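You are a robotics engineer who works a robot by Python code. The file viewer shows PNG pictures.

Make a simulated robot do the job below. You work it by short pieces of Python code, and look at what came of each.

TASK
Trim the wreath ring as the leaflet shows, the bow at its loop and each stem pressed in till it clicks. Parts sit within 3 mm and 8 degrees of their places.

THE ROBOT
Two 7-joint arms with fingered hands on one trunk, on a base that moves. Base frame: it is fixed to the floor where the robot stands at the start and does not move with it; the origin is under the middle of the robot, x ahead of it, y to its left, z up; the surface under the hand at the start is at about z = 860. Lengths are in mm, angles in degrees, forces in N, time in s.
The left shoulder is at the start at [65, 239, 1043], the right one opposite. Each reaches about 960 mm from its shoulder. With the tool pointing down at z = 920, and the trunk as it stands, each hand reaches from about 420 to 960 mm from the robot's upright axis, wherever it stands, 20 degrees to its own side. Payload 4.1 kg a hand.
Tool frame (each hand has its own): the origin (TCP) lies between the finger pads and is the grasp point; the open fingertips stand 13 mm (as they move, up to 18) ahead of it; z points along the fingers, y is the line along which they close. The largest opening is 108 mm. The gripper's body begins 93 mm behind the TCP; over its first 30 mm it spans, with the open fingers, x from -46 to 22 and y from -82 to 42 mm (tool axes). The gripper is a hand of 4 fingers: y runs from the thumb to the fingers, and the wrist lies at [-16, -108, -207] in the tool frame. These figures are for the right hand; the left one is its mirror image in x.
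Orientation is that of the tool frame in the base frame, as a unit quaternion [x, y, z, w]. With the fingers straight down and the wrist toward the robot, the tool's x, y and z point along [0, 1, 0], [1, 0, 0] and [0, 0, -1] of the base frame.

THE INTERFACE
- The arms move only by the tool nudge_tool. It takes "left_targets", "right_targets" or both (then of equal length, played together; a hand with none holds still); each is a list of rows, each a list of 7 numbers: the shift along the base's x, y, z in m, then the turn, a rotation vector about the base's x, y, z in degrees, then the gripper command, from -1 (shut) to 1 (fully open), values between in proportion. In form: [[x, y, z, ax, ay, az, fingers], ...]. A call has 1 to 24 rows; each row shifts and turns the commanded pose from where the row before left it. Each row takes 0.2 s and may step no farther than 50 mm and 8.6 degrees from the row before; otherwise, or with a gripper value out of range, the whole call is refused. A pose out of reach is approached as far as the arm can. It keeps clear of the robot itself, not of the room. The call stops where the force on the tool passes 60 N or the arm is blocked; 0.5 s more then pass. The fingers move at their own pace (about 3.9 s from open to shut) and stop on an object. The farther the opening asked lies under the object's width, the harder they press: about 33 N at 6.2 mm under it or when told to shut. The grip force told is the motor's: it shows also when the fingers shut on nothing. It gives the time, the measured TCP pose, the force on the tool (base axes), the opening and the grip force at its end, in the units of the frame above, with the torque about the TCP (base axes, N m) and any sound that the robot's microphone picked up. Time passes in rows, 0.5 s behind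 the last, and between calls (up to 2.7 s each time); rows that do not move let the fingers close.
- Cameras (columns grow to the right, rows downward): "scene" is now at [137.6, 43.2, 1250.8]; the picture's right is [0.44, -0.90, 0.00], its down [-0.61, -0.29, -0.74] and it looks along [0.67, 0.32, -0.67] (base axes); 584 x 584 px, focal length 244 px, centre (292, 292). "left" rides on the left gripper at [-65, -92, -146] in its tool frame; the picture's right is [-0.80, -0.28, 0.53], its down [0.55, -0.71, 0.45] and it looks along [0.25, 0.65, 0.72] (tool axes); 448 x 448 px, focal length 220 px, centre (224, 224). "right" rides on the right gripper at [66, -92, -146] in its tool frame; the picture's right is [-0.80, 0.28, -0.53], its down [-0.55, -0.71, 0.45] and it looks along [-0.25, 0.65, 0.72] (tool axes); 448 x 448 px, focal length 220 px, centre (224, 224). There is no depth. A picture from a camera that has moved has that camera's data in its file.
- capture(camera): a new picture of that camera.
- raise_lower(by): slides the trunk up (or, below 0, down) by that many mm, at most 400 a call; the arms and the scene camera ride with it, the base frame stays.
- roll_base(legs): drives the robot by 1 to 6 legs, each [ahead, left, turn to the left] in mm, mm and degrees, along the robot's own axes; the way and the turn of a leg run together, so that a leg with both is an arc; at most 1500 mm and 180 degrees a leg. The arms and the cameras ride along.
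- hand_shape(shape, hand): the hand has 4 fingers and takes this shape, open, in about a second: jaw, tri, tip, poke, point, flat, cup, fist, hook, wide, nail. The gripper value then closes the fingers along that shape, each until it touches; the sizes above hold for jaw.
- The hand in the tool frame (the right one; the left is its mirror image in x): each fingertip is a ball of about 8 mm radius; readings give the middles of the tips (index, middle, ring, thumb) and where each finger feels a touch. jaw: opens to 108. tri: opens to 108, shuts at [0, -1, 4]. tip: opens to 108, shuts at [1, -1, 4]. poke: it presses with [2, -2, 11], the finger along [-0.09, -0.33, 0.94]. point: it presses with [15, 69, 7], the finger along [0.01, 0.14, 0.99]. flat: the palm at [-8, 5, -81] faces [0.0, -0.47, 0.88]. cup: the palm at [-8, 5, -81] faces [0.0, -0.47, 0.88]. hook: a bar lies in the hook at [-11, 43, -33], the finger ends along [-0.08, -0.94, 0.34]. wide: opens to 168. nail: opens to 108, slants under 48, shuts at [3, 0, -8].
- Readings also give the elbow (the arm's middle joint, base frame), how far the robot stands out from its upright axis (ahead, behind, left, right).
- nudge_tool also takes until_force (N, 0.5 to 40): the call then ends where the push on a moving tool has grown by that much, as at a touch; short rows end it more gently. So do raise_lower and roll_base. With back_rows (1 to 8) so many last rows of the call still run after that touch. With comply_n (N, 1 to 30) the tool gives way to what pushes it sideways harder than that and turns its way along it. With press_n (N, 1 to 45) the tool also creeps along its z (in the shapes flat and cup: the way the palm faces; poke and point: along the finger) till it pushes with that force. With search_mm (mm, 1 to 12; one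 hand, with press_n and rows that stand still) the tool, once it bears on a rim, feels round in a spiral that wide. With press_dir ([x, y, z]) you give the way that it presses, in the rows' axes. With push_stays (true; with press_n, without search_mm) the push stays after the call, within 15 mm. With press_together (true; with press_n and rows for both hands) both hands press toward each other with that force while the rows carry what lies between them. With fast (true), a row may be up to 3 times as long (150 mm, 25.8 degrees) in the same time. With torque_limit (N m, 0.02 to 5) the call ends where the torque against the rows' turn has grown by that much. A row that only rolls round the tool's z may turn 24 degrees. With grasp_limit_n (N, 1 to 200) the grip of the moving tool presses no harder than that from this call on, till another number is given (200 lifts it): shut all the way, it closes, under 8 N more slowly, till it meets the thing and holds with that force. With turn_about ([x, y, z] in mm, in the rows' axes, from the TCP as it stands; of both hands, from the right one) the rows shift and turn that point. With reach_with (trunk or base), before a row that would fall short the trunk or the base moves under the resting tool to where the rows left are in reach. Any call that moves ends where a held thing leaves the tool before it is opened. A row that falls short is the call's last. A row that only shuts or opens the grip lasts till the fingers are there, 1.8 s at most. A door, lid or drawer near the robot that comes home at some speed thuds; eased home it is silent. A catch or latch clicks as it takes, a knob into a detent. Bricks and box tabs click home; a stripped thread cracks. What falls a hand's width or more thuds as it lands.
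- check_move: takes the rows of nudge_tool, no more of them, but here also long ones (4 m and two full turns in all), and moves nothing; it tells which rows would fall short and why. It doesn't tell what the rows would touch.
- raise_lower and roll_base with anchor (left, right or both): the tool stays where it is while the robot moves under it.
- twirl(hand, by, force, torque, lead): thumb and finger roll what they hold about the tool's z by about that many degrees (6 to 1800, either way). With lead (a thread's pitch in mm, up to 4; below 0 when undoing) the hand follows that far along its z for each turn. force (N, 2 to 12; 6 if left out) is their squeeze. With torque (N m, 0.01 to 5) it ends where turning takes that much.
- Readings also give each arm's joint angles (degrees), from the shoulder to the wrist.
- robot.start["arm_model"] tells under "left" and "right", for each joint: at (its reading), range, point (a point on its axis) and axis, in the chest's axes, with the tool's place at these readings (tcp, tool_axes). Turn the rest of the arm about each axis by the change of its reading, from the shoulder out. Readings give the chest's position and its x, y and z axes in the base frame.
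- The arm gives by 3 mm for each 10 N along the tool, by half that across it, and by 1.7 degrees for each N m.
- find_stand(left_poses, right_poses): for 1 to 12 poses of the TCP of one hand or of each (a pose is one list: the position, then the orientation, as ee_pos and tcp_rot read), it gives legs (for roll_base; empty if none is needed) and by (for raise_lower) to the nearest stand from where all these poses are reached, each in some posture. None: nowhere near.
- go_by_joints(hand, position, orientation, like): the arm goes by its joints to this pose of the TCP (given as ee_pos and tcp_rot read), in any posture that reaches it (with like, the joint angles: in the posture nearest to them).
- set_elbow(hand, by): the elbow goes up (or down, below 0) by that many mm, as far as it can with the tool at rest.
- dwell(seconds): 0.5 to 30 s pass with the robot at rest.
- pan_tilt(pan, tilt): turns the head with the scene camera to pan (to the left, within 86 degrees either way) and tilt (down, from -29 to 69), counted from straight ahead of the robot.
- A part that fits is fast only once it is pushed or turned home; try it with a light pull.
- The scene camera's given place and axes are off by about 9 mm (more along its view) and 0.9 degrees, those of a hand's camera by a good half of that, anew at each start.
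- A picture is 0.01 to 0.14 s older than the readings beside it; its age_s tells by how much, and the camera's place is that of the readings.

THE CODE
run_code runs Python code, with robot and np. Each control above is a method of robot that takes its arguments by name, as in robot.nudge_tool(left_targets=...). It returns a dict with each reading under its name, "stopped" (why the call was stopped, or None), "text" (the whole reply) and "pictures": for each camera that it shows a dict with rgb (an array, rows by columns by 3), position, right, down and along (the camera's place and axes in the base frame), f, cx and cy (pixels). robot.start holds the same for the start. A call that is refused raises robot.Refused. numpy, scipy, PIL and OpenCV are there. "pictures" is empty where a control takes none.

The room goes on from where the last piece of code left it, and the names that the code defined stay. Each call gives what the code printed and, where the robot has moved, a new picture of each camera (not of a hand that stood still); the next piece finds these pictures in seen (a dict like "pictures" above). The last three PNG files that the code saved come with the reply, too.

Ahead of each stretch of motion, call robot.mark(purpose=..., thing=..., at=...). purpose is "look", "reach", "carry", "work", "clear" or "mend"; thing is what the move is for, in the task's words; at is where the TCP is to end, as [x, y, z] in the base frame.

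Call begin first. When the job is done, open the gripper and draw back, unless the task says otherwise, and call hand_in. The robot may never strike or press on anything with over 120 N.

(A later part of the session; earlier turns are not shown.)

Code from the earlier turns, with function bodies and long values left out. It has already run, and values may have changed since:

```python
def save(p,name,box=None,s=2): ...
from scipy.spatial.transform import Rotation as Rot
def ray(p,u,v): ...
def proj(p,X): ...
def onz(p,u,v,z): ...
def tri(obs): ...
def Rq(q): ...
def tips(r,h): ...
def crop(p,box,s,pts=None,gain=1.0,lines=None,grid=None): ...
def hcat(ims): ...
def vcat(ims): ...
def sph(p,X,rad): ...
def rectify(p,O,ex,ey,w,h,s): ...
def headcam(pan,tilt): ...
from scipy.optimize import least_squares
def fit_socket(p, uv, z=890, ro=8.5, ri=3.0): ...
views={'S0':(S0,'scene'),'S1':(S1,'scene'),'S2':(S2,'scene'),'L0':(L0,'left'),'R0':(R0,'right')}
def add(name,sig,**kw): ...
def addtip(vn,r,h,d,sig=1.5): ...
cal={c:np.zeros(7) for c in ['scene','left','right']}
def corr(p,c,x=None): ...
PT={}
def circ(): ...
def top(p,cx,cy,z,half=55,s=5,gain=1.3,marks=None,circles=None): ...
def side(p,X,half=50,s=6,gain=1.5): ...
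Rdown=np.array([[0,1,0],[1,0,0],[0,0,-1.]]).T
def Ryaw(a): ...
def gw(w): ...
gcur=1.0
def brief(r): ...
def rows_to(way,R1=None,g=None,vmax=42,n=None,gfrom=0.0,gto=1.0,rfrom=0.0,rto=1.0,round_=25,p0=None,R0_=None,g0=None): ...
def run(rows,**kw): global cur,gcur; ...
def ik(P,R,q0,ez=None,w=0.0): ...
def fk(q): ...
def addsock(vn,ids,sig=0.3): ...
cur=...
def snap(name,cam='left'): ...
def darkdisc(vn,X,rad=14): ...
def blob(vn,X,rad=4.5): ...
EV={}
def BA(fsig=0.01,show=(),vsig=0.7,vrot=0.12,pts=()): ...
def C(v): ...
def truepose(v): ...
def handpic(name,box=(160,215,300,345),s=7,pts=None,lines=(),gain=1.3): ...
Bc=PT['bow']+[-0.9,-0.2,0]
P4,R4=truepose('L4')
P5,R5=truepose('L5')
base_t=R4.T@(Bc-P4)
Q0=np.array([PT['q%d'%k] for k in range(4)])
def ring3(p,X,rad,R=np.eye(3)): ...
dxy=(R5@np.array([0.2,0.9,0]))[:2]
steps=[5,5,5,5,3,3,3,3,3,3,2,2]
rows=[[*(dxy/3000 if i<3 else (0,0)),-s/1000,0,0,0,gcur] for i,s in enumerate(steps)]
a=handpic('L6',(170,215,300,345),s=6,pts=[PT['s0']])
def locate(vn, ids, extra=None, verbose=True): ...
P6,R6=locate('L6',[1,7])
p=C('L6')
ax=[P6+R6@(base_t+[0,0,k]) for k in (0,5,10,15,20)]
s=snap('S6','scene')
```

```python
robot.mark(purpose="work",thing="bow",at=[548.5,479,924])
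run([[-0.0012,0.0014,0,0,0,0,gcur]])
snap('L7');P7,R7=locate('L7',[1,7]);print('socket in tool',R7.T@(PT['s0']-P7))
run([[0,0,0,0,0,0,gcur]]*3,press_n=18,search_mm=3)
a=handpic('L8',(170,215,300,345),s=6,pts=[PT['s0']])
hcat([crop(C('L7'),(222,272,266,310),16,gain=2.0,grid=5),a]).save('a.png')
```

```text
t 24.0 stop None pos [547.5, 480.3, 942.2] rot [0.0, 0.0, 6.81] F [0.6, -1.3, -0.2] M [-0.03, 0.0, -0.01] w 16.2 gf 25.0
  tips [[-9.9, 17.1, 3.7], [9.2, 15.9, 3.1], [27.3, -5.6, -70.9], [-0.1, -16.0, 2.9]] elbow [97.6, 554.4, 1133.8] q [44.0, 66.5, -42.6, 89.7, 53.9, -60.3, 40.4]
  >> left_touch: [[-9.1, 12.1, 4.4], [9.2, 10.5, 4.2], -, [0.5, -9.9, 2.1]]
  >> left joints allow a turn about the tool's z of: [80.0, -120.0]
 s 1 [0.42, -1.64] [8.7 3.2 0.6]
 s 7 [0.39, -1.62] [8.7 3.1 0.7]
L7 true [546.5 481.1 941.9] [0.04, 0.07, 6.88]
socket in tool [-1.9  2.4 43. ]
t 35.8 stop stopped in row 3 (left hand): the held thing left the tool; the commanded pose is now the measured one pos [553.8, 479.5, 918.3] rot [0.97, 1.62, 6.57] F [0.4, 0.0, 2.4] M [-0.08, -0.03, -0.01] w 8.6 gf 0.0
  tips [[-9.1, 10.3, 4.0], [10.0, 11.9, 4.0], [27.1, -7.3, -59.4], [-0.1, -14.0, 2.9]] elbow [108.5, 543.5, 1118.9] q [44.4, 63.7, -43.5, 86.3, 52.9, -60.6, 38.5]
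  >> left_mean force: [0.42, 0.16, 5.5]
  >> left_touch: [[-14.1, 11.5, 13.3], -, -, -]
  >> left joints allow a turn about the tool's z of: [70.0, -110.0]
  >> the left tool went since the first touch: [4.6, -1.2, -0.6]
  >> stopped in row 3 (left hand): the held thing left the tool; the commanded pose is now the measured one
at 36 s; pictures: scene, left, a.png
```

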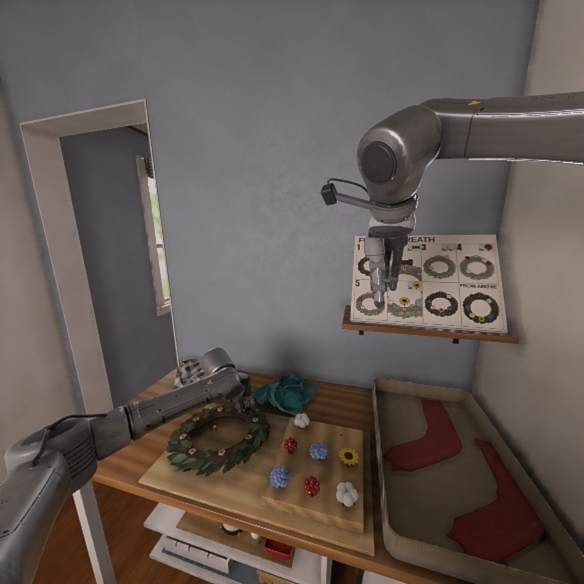

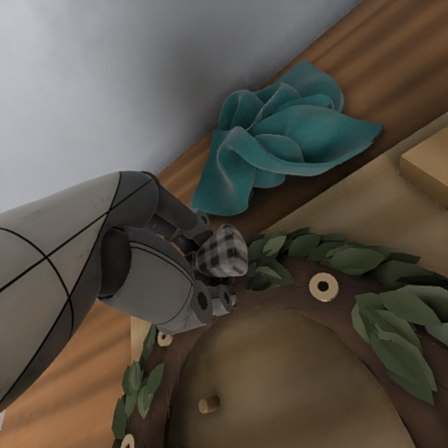

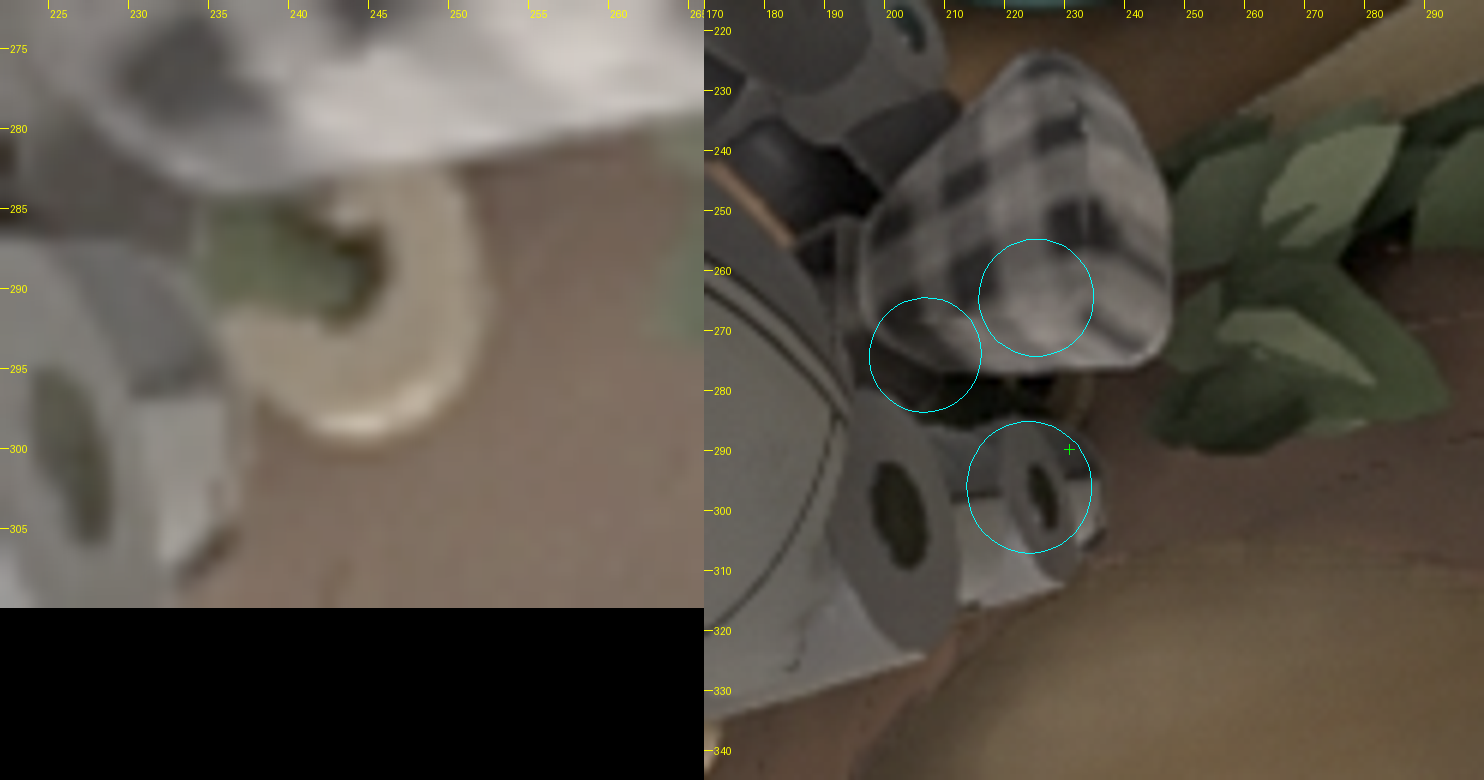

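```python
print(cur['text'])
s=snap('S8','scene');rr=snap('R8','right')
hcat([crop(C('S6'),(150,370,300,500),5,gain=1.6),crop(s,(150,370,300,500),5,gain=1.6,grid=10)]).save('a.png')
crop(C('L8'),(90,170,448,448),4,gain=1.6,grid=20).save('b.png')
hcat([crop(C('R1'),(0,140,80,300),6,gain=1.4),crop(rr,(0,140,80,300),6,gain=1.4)]).save('c.png')
```

```text
time: 35.8
left_ee_pos: [553.8, 479.5, 918.3]
left_tcp_rot: [0.665, 0.746, -0.004, -0.016]
left_force: [0.4, 0.0, 2.4]
left_mean force: [0.42, 0.16, 5.5]
left_moment: [-0.08, -0.03, -0.01]
left_grip_width: 8.6
left_grip_force: 0.0
left_shape: tri
left_fingertips: [[-9.1, 10.3, 4.0], [10.0, 11.9, 4.0], [27.1, -7.3, -59.4], [-0.1, -14.0, 2.9]]
left_touch: [[-14.1, 11.5, 13.3], -, -, -]
left_joint angles: [44.4, 63.7, -43.5, 86.3, 52.9, -60.6, 38.5]
left_elbow: [108.5, 543.5, 1118.9]
right_ee_pos: [423.2, 70.6, 1373.2]
right_tcp_rot: [0.707, 0.707, -0.002, 0.0]
right_force: [-0.6, -0.5, 0.5]
right_mean force: [0.02, 0.06, 0.05]
right_moment: [0.04, 0.0, -0.01]
right_grip_width: 107.7
right_grip_force: 0.0
right_shape: jaw
right_fingertips: [[9.5, 60.8, 3.8], [-9.9, 62.0, 4.9], [-28.5, 62.4, 0.4], [-6.9, -61.1, 1.8]]
right_joint angles: [130.1, 35.9, -84.3, 65.4, -81.7, 86.4, -122.5]
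right_elbow: [181.7, -245.5, 1507.8]
left joints allow a turn about the tool's z of: [70.0, -110.0]
the left tool went since the first touch: [4.6, -1.2, -0.6]
trunk travel left (down, up): [-719.0, 221.0]
robot x, y, heading: [-188.1, 2.9, -0.0]
stands out: [797.0, 289.0, 621.0, 318.0]
chest position: [-182.4, 1.6, 1212.7]
chest axes: [[1.0, -0.0003, -0.0039], [0.0003, 1.0, -0.0017], [0.0039, 0.0017, 1.0]]
head pan, tilt: [21.9, 12.1]
stopped in row 3 (left hand): the held thing left the tool; the commanded pose is now the measured one
at 39 s; pictures: a.png, b.png, c.png
```

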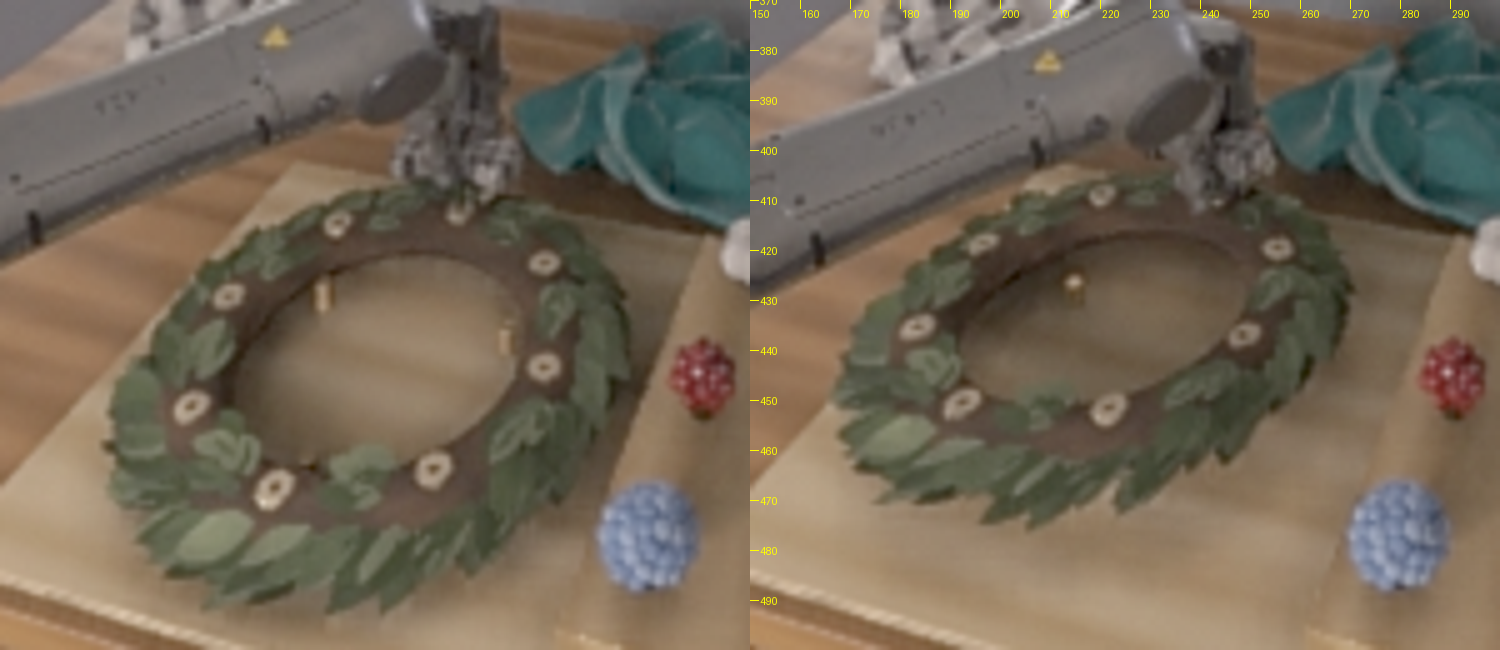

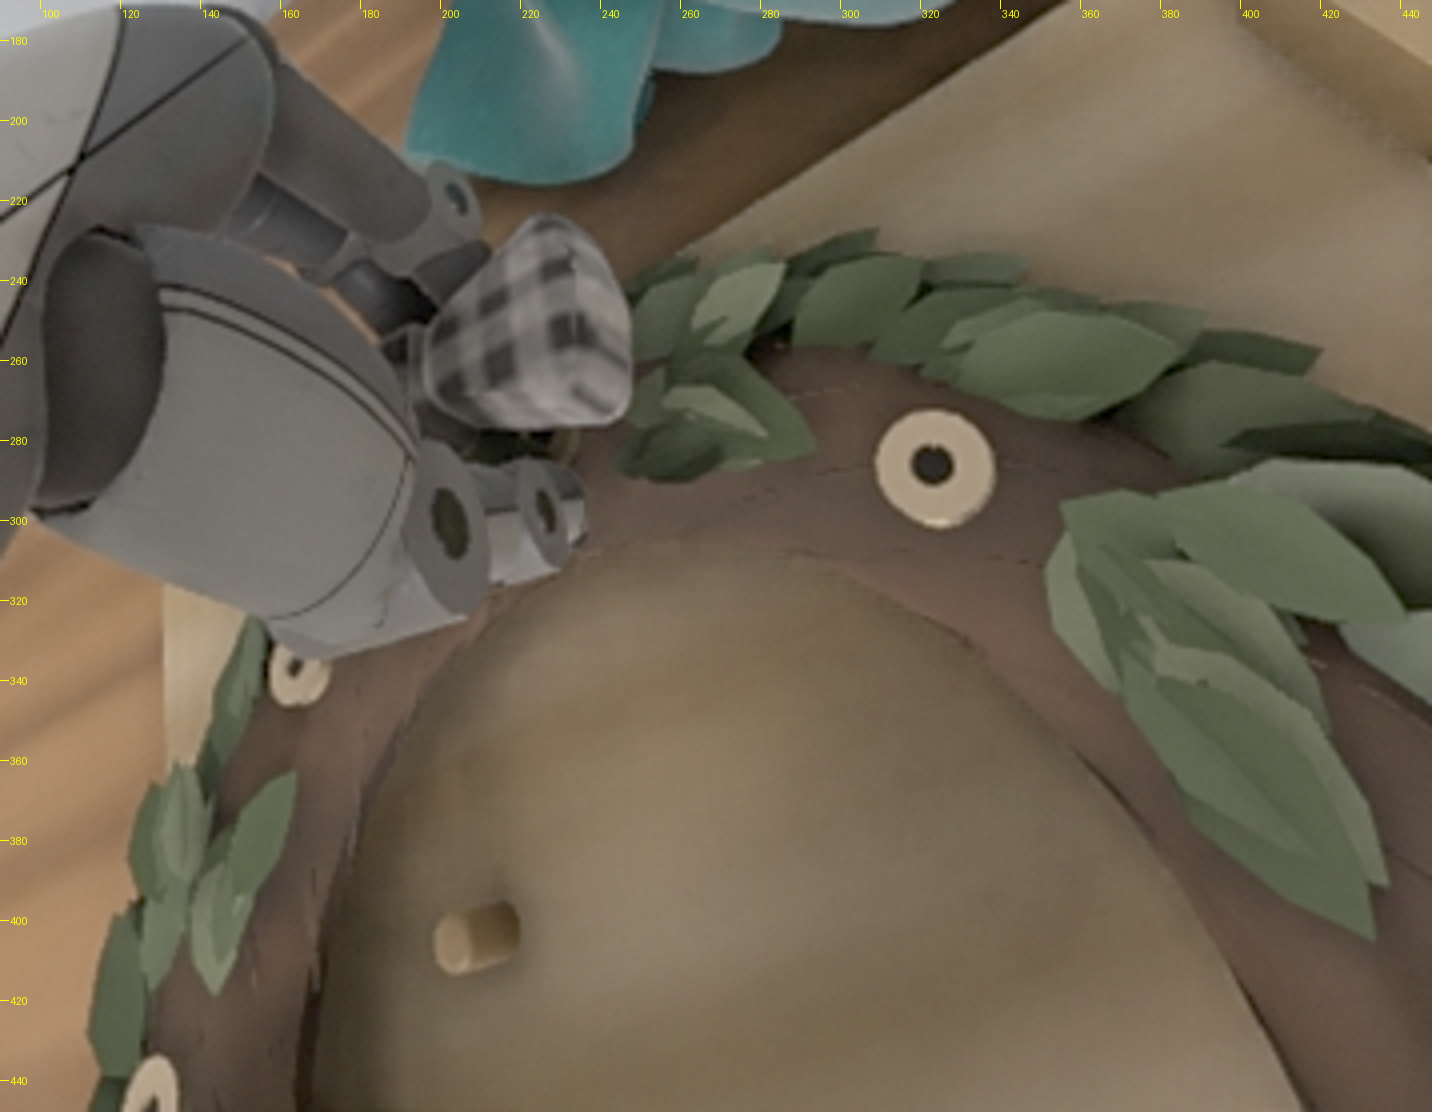

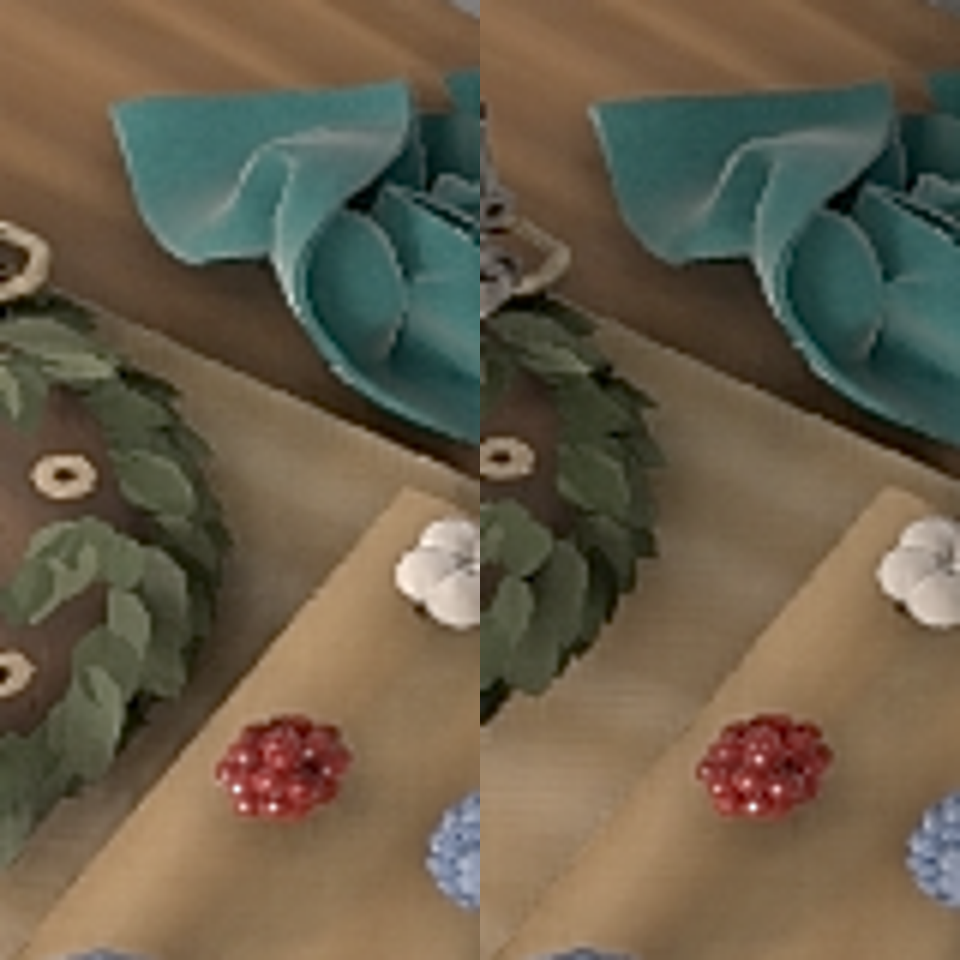

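```python
S_=np.array([PT['s%d'%i] for i in range(8)]);Cc=S_.mean(0);Sm=S_-Cc
o8=[('S8',i,(150+(u-750)/5,370+v/5)) for i,(u,v) in {1:(1277,248),2:(1244,334),3:(1109,409),4:(961,404),5:(917,327),6:(983,242),7:(1101,194)}.items()]
o8+=[('L8',1,(90+934/4,170+467/4)),('L8',7,(90+297/4,170+671/4)),('L8',6,(90+149/4,170+1103/4)),('R8',1,((501-480)/6,140+457/6))]
def ringfit(ob,x0=np.zeros(6)):
    def f(x):
        X=Cc+x[:3]+Sm@Rot.from_rotvec(np.radians(x[3:])).as_matrix().T
        return np.concatenate([proj(C(v),X[i])-uv for v,i,uv in ob])
    s=least_squares(f,x0);x=s.x;Rr=Rot.from_rotvec(np.radians(x[3:])).as_matrix();print('ring',x,'res',s.fun.round(1));return Cc+x[:3]+Sm@Rr.T,Rr
X8,Rr8=ringfit(o8);print(X8)
P8,R8=truepose('L8');print('tips',tips(cur,'left'),'touch',P8+R8@[-14.1,11.5,13.3])
print('tips in ring frame rel s0',(tips(cur,'left')-X8[0])@Rr8, (P8+R8@[-14.1,11.5,13.3]-X8[0])@Rr8)
p=C('L8');n8=Rr8[:,2]
ims=[]
for h in (0,8,15):
    Qs=X8[0]+n8*h+(Q0-Bc)@Rr8.T
    ims.append(crop(p,(180,215,260,305),7,gain=2.2,pts=proj(p,list(Qs)+[X8[0]]),lines=[ring3(p,X8[0],8.8,Rr8)],grid=10))
hcat(ims).save('a.png')
# pegs
print('peg',tri([(C('L0'),200+165/3,100+605/3),(C('S2'),40+702/6,370+307/6),(C('L8'),90+453/4,170+943/4)]),tri([(C('L0'),200+343/3,100+483/3),(C('S2'),40+984/6,370+382/6)]),onz(C('L0'),200+373/3,100+738/3,885))
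crop(C('L0'),(235,220,285,270),16,gain=1.5,grid=5).save('b.png')
```

```text
ring [  9.4  23.5  14.7  -5.2   5.8 -12.5] res [ 0.1  0.2 -0.1  0.4  0.  -0.3  0.4 -0.2  0.2  0.2  0.4  0.3  0.4  0.2
 -0.7  0.4  0.4 -2.8  0.2  1.5 -1.   0.5]
[[558.1 479.8 903. ]
 [520.9 409.6 912.8]
 [444.8 386.8 923. ]
 [374.3 424.9 927.7]
 [350.9 501.7 924.2]
 [388.2 572.2 914.5]
 [464.8 594.7 904.3]
 [534.9 556.3 899.6]]
tips [[565.  471.7 913.9]
 [564.4 490.9 914.2]
 [545.2 504.7 978.4]
 [539.8 477.8 915.8]] touch [566.4 467.  904.4]
tips in ring frame rel s0 [[  7.5  -7.5  10.9]
 [  2.7  11.   12.6]
 [-24.8  13.9  75.2]
 [-18.4  -7.   10.5]] [ 10.8 -10.8   1.3]
peg (array([477. , 534.9, 883.5]), [0.6, 1.0, 1.0]) (array([488.5, 405.4, 883.5]), [0.6, 0.6]) [370.8 460.4 885. ]
at 39 s; pictures: a.png, b.png
```

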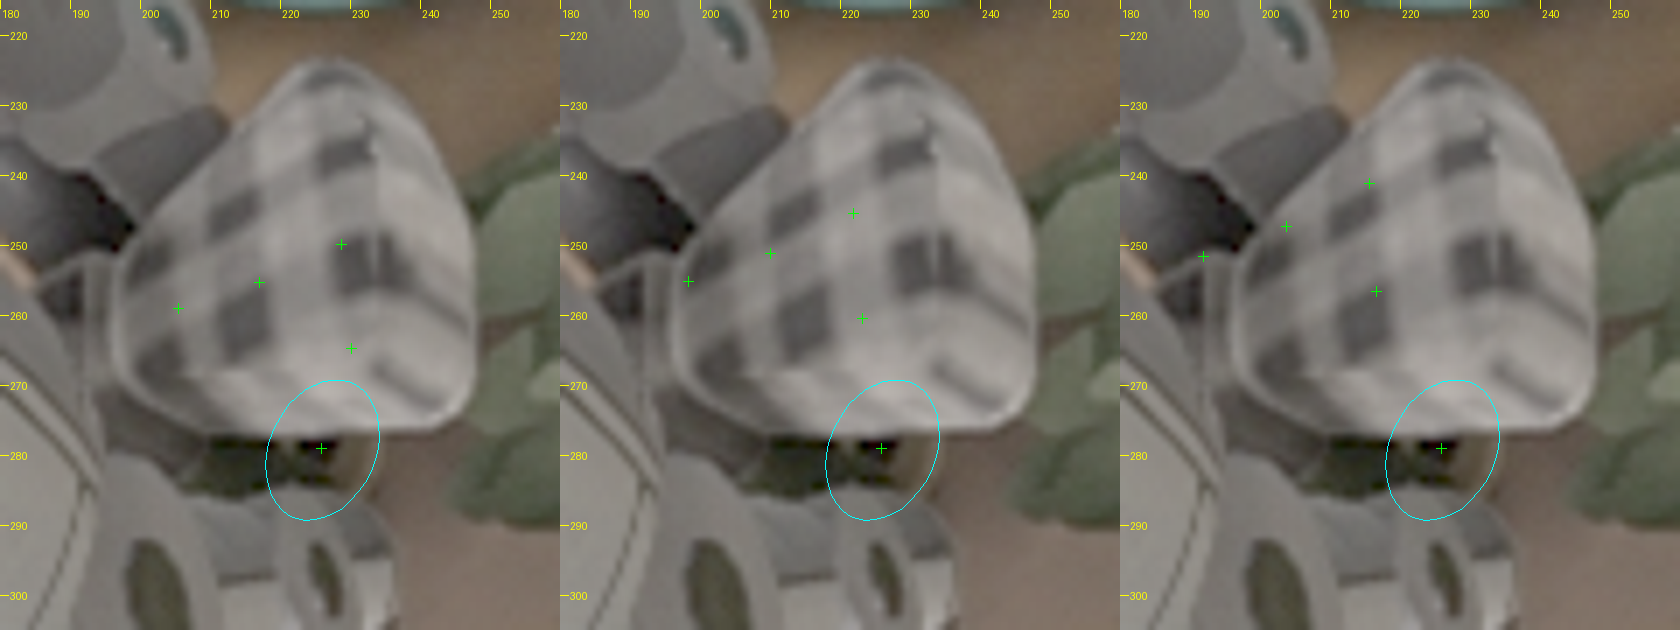

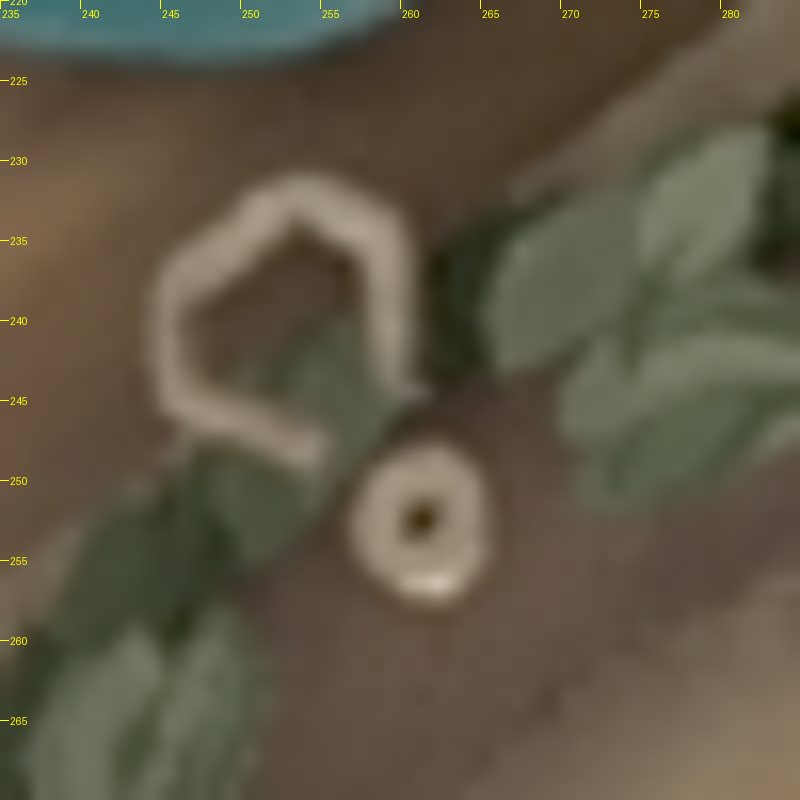

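```python
zt=PT['q2'][2]
def q3d(u,v,z=zt): return onz(C('L3'),160+u/7,200+v/7,z)
Qm=np.array([q3d(409,508),q3d(493,473),q3d(577,423),q3d(620,514),q3d(534,566),q3d(680,365),q3d(720,460),q3d(636,293,zt-1.5)])-Bc
print(Qm)
U8=np.array([(62,293),(147,262),(233,212),(243,322),(158,360),(342,155),(352,265),(333,78)])/7+[180,215]
p=C('L8')
def bowfit(p,U,x0,idx=None):
    M=Qm if idx is None else Qm[idx]
    f=lambda x:(proj(p,x[:3]+M@Rot.from_rotvec(np.radians(x[3:])).as_matrix().T)-U).ravel()
    s=least_squares(f,x0);print(s.x,s.fun.round(1),np.sqrt(np.diag(np.linalg.inv(s.jac.T@s.jac)))*0.4);return s.x[:3],Rot.from_rotvec(np.radians(s.x[3:])).as_matrix()
Pb,Rb=bowfit(p,U8,np.r_[X8[0]+[0,0,10],-15,0,0])
ax=[Pb-Rb[:,2]*k for k in (-10,-5,0,5,10,15,20)];print(np.array(ax));print('in tool',(np.array(ax)-P8)@R8)
hcat([crop(p,(190,262,245,302),14,gain=3.0,grid=5),crop(p,(190,262,245,302),14,gain=3.0,pts=proj(p,ax),lines=[ring3(p,X8[0],8.8,Rr8)],grid=5)]).save('a.png')
s=C('S8');hcat([crop(s,(222,385,267,425),16,gain=2),crop(s,(222,385,267,425),16,gain=2,pts=proj(s,ax+list(Pb+Qm@Rb.T)))]).save('b.png')
p=snap('L9');hcat([crop(C('L8'),(160,205,360,355),4,gain=2),crop(p,(160,205,360,355),4,gain=2)]).save('c.png')
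```

```text
[[  6.4  -2.9  30.3]
 [  6.  -14.1  30.3]
 [  7.2 -25.4  30.3]
 [ -4.7 -27.4  30.3]
 [ -6.2 -16.4  30.3]
 [  8.2 -38.6  30.3]
 [ -3.8 -39.5  30.3]
 [ 19.9 -35.9  28.8]]
[553.2 482.4 920.8  -4.7   8.2  -9.3] [ 0.4 -0.2 -0.2 -0.1  0.1  0.2  0.3 -0.8 -0.6  0.7  0.3  0.3  0.1  0.
 -0.4 -0.1] [1.  0.8 1.  0.8 0.9 0.5]
[[554.7 483.  930.6]
 [553.9 482.7 925.7]
 [553.2 482.4 920.8]
 [552.5 482.  915.8]
 [551.7 481.7 910.9]
 [551.  481.3 906. ]
 [550.2 481.  901. ]]
in tool [[  3.7   0.9 -12.3]
 [  3.3   0.3  -7.4]
 [  3.   -0.3  -2.4]
 [  2.6  -1.    2.5]
 [  2.3  -1.6   7.5]
 [  1.9  -2.3  12.4]
 [  1.6  -2.9  17.4]]
at 41 s; pictures: a.png, b.png, c.png
```

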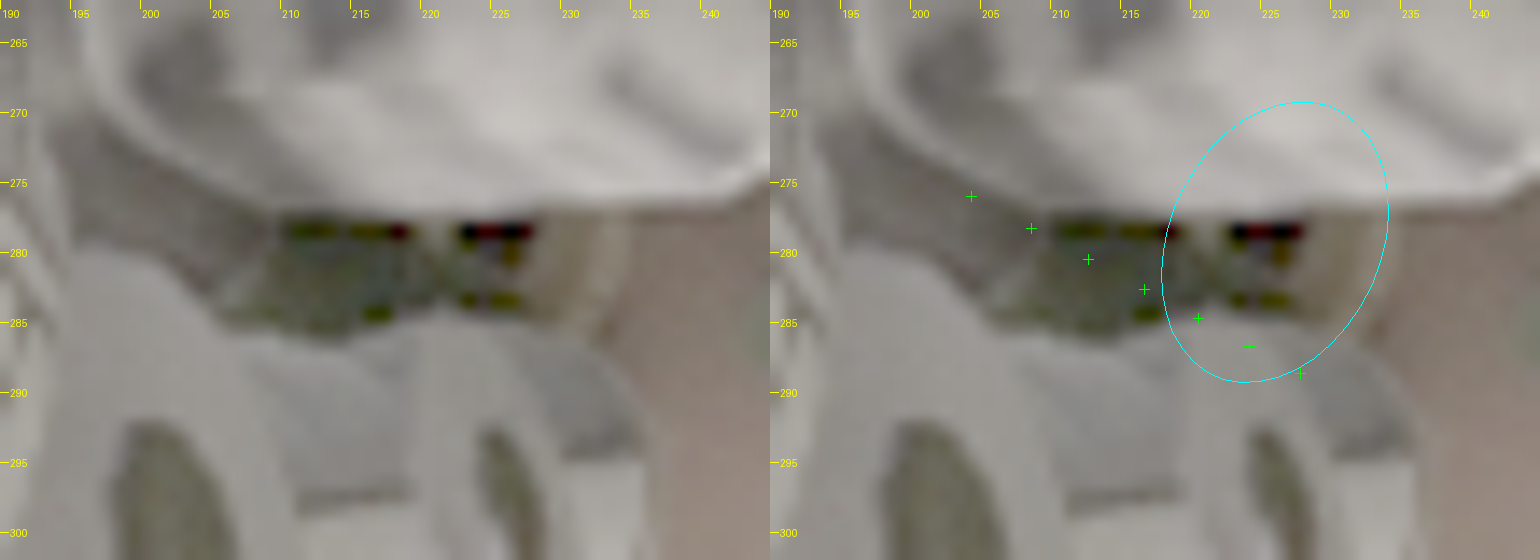

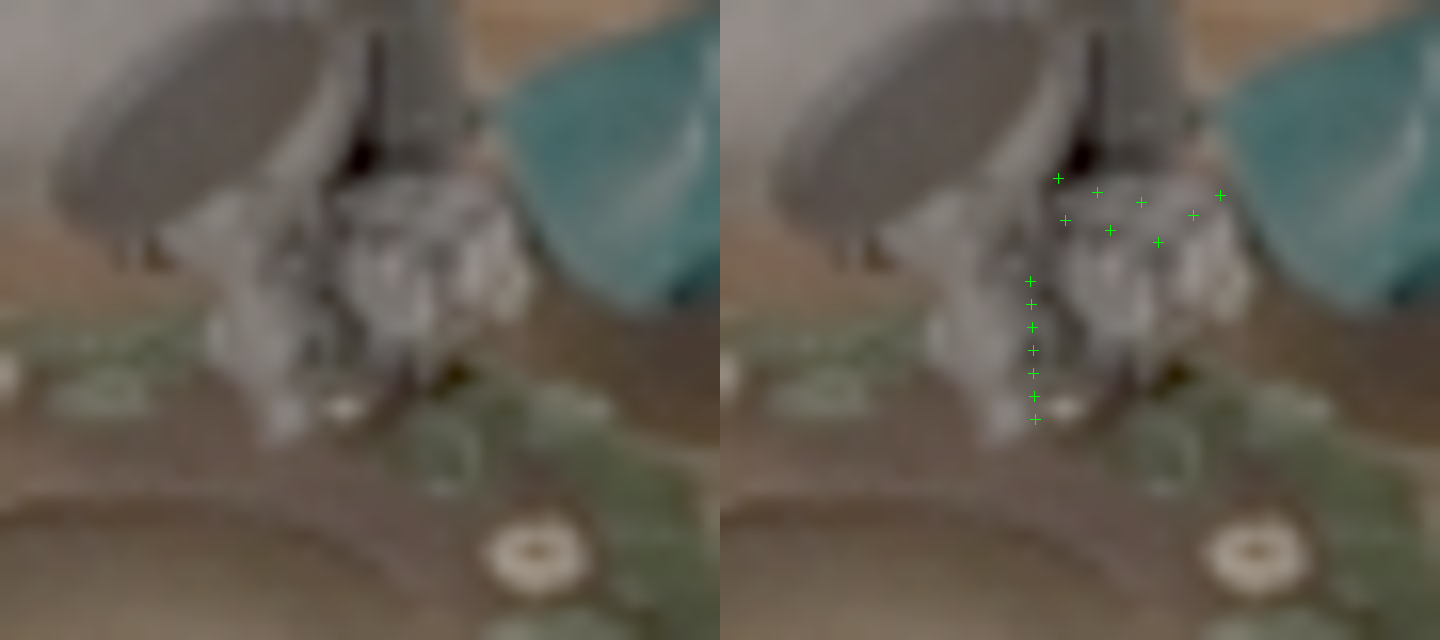

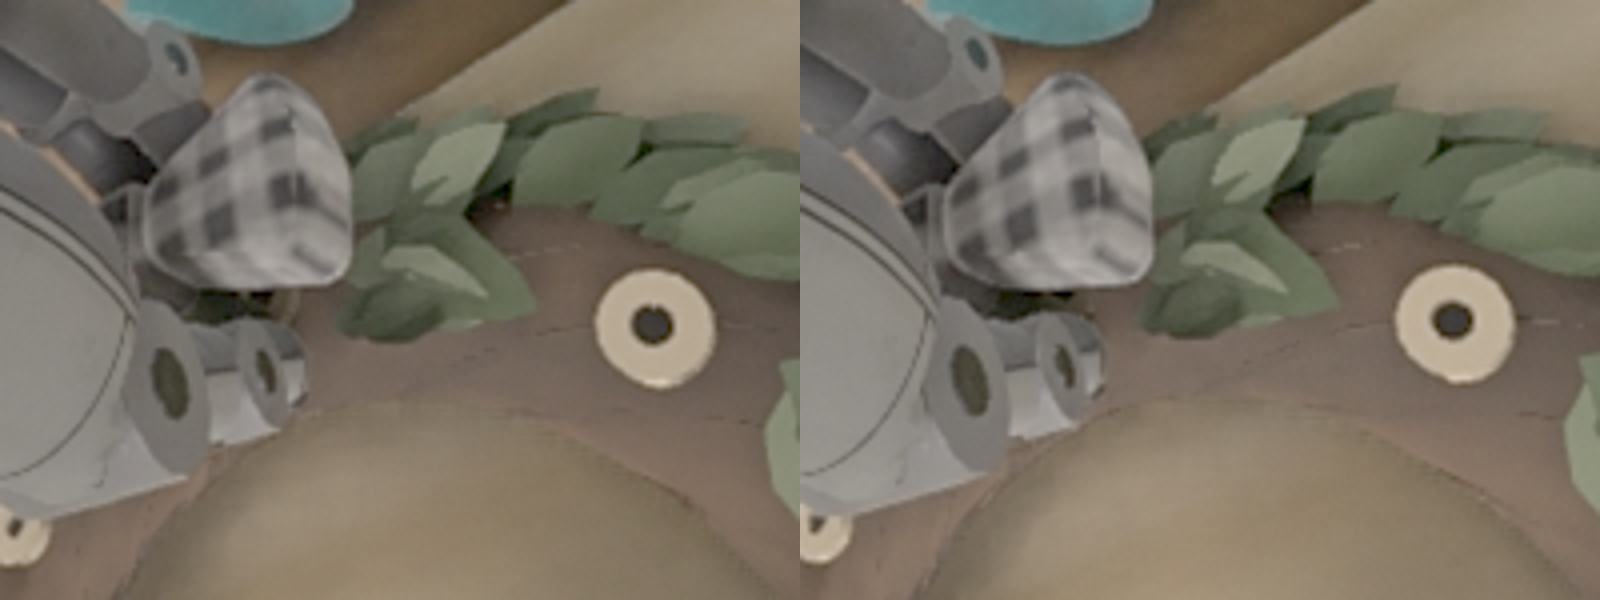

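```python
hcat([top(C('R8'),*Bc[:2],893.3,half=30,s=10,gain=1.5),top(C('S8'),*Bc[:2],893.3,half=30,s=10,gain=1.5)]).save('a.png')
hcat([crop(C('R0'),(325,55,365,100),14),crop(C('R0'),(385,125,425,165),14),crop(C('R0'),(415,20,448,80),12)]).save('b.png')
hcat([crop(C('L3'),(215,275,255,310),16,gain=2,pts=proj(C('L3'),[Bc+[0,0,k] for k in (0,5,10)]),lines=[ring3(C('L3'),Bc,7)]),crop(C('L3'),(85,310,155,380),8,gain=2),crop(C('L2'),(160,415,215,448),10,gain=2)]).save('c.png')
```

```text
at 41 s; pictures: a.png, b.png, c.png
```

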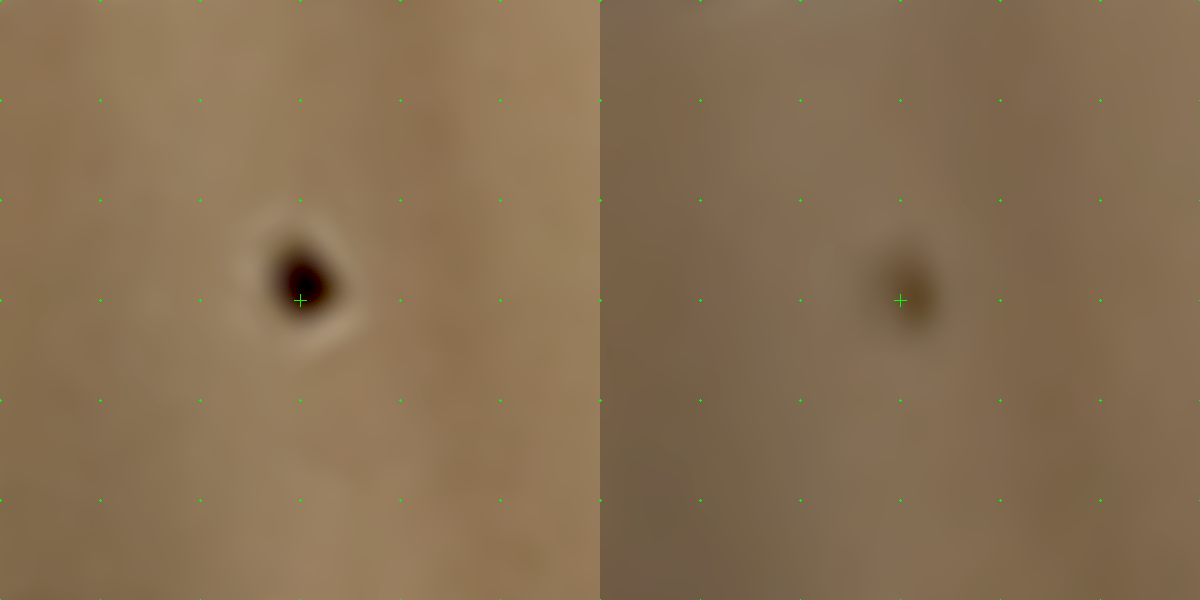

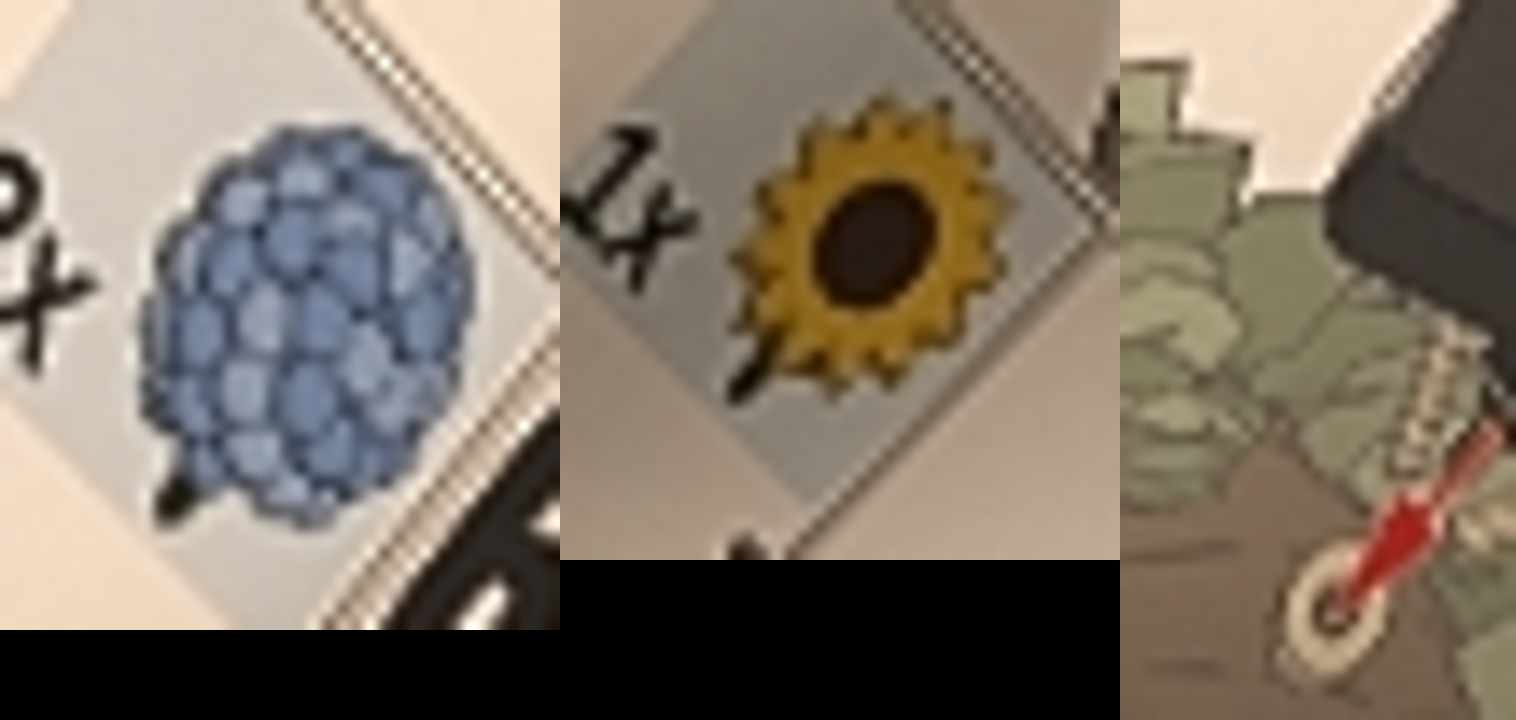

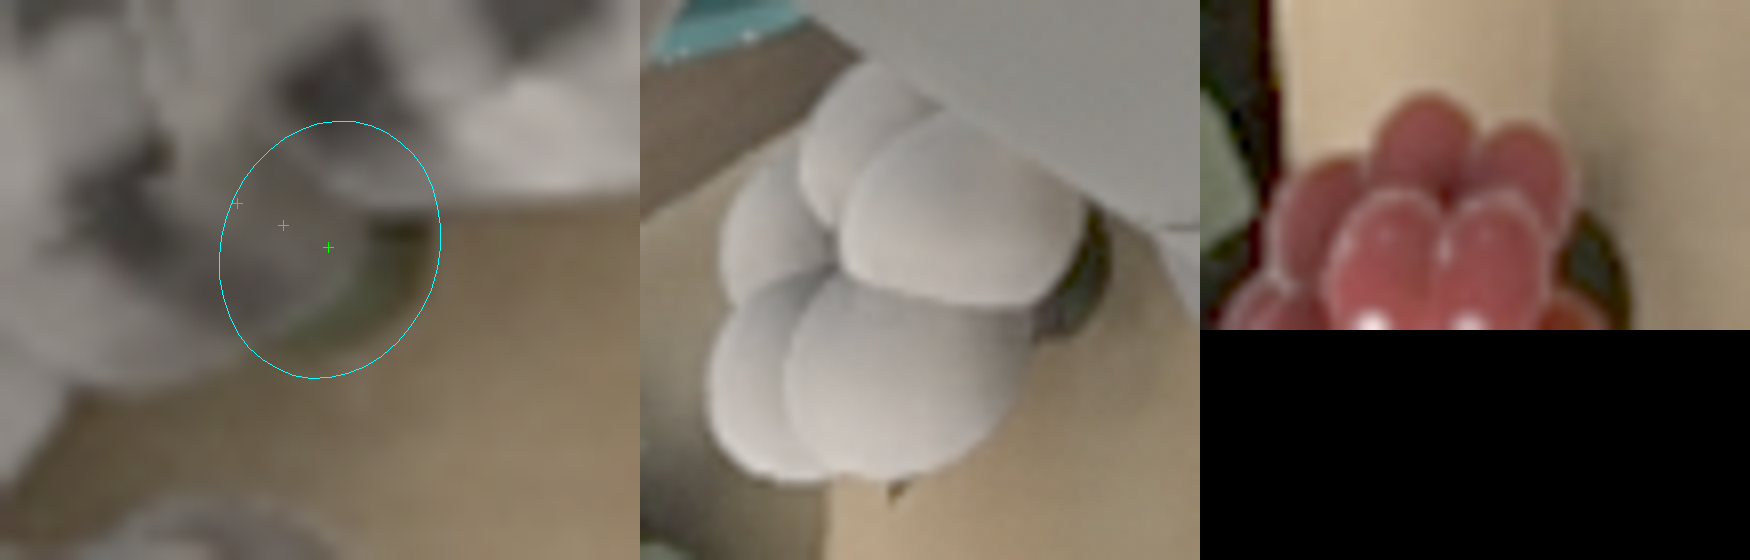

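```python
robot.mark(purpose="mend",thing="bow",at=[554,480,965])
rv=np.degrees(Rot.from_matrix(Ryaw(6.8)@Rq(cur['left_tcp_rot']).T).as_rotvec())
steps=[0.7,1,1,1.3,1.5,2,2.5,3,4,6,8,8,5,3]
rows=[[0,0,s/1000,*(rv/6 if i>=8 else (0,0,0)),gw(8 if i<3 else 13)] for i,s in enumerate(steps)]
run(rows)
handpic('L10',(160,205,300,335),s=7,gain=1.8).save('a.png')
s=snap('S10','scene');rr=snap('R10','right');crop(s,(150,370,300,500),7,gain=1.6,grid=10).save('b.png')
```

```text
t 44.6 stop None pos [552.3, 480.4, 964.7] rot [0.08, -0.24, 6.97] F [0.3, -0.1, -2.5] M [-0.01, -0.05, -0.03] w 14.2 gf 0.0
  tips [[-9.2, 14.4, 4.8], [9.0, 15.1, 4.2], [27.1, -7.3, -59.4], [-0.1, -14.0, 2.9]] elbow [107.6, 554.4, 1140.0] q [45.4, 66.5, -41.0, 89.7, 54.9, -62.8, 39.3]
  >> left_touch: [-, [7.6, 11.3, 0.8], -, [-1.5, -10.1, -3.9]]
  >> left joints allow a turn about the tool's z of: [80.0, -120.0]
at 45 s; pictures: scene, left, a.png, b.png
```

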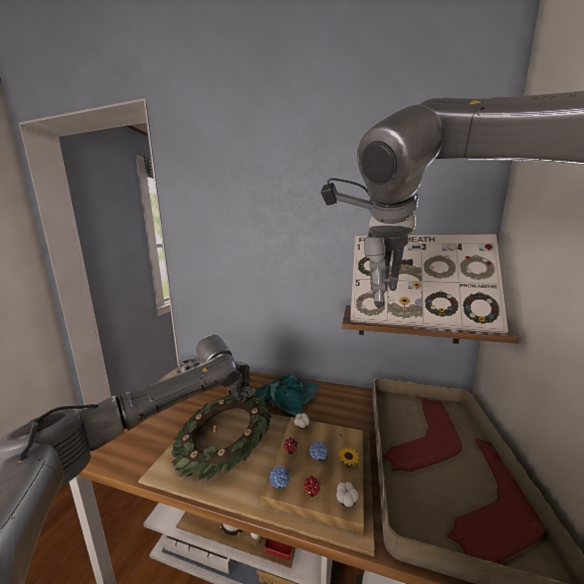

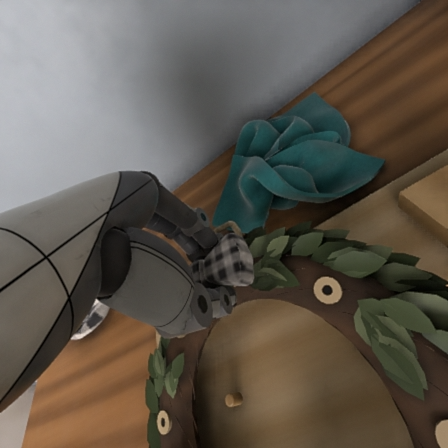

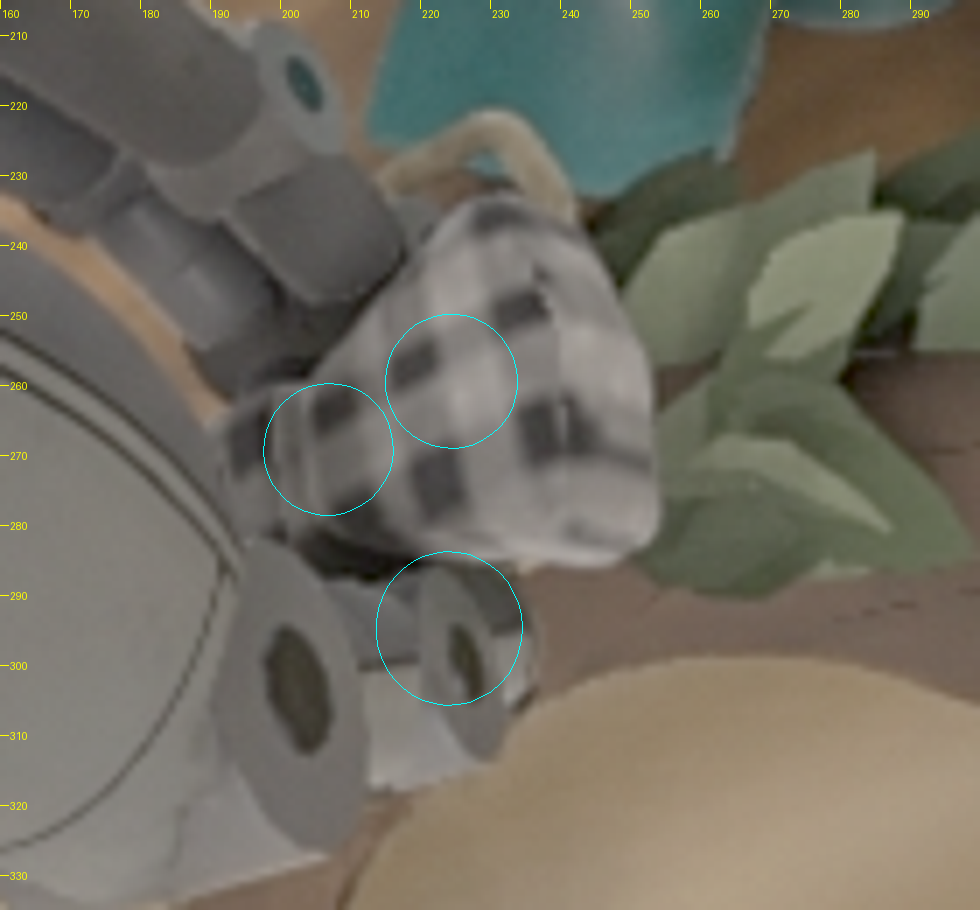

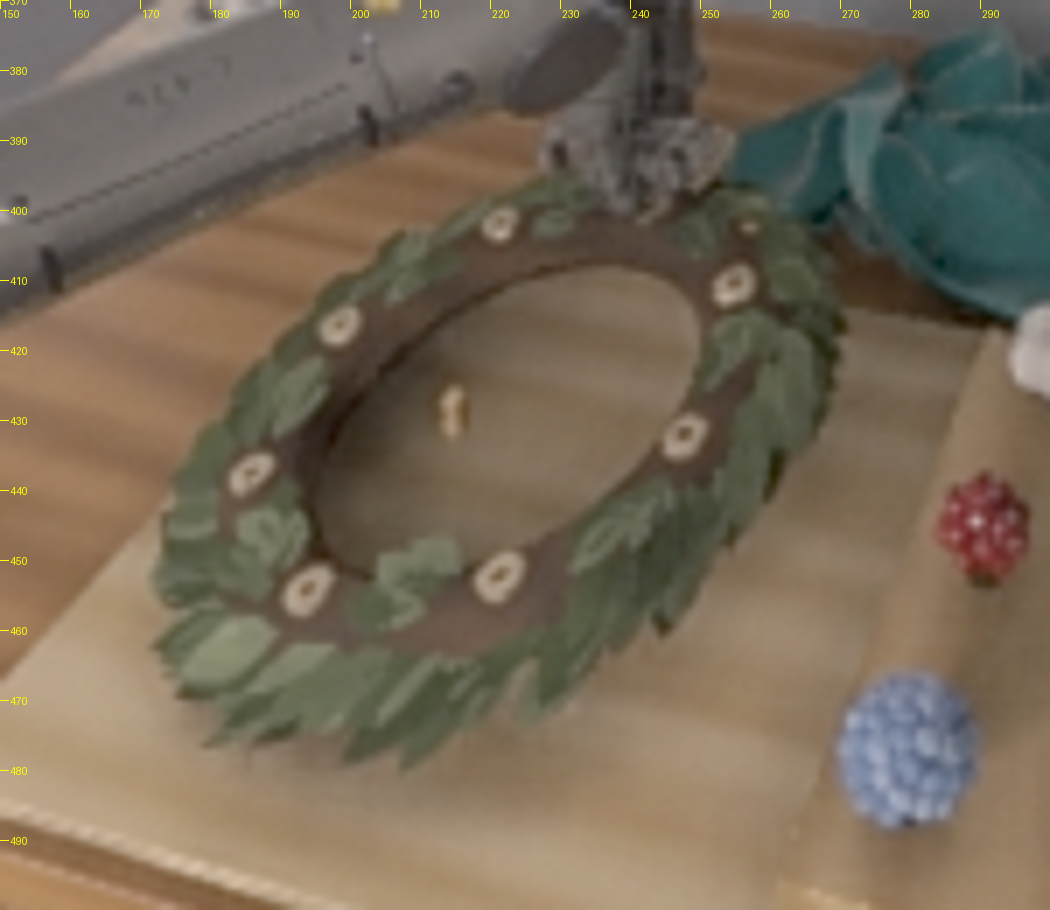

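```python
o10=[('S10',i,(150+u/7,370+v/7)) for i,(u,v) in {1:(733,284),2:(684,437),3:(499,576),4:(308,589),5:(251,473),6:(339,325),7:(499,223)}.items()]
p=C('L10')
for i,uv in {1:(327.5,290),6:(164.5,423)}.items():
    q,pr=fit_socket(p,uv,z=935);print(q,pr);o10.append(('L10',i,q))
X10,Rr10=ringfit(o10);print(X10)
U10=np.array([(245,440),(333,408),(413,366),(440,486),(358,517),(521,308),(548,430),(500,217)])/7+[160,205]
Pb,Rb=bowfit(p,U10,np.r_[X10[0]+[0,0,10],0,-10,-10])
print('bow in ring frame',Rr10.T@(Pb-X10[0]),np.degrees(Rot.from_matrix(Rr10.T@Rb).as_rotvec()))
P10,R10_=truepose('L10');print('bow origin in tool',R10_.T@(Pb-P10),'socket in tool',R10_.T@(X10[0]-P10))
s=C('S10');ax=[Pb-Rb[:,2]*k for k in (-10,0,10)]
hcat([crop(s,(222,375,267,415),16,gain=2),crop(s,(222,375,267,415),16,gain=2,pts=proj(s,ax+list(Pb+Qm@Rb.T)))]).save('b.png')
crop(C('R10'),(0,140,80,300),6,gain=1.4).save('c.png')
crop(p,(120,200,448,448),4,gain=1.6,pts=proj(p,X10)).save('a.png')
```

```text
[327.  289.4] [9.3 3.5 0.5]
[163.4 422.8] [6.8 2.4 0.9]
ring [ 12.1  23.2  25.6  -8.7  -8.3 -13.7] res [ 0.1  0.   0.1 -0.2  0.3 -0.1 -0.1  0.2 -0.3  0.2  0.  -0.1 -0.1  0.1
  0.   0.1 -0.1 -0.1]
[[560.1 479.1 939.5]
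 [520.6 409.9 946.3]
 [443.8 387.7 940.4]
 [374.8 425.8 925.1]
 [354.2 501.9 909.4]
 [393.9 571.4 902.6]
 [471.1 593.2 908.7]
 [539.7 554.8 924. ]]
[550.1 483.2 957.8  -7.2  -3.5  -8.8] [ 0.5 -0.4 -0.5  0.3  0.3 -0.2  0.3 -1.1 -0.6  0.9  0.4  0.4 -0.1  0.1
 -0.5 -0.1] [1.1 1.  1.  0.9 1.1 0.5]
bow in ring frame [-7.7 -0.9 19.9] [1.4 4.6 5.1]
bow origin in tool [ 3.1 -1.9  6.9] socket in tool [-2.3  7.5 25.3]
at 45 s; pictures: b.png, c.png, a.png
```

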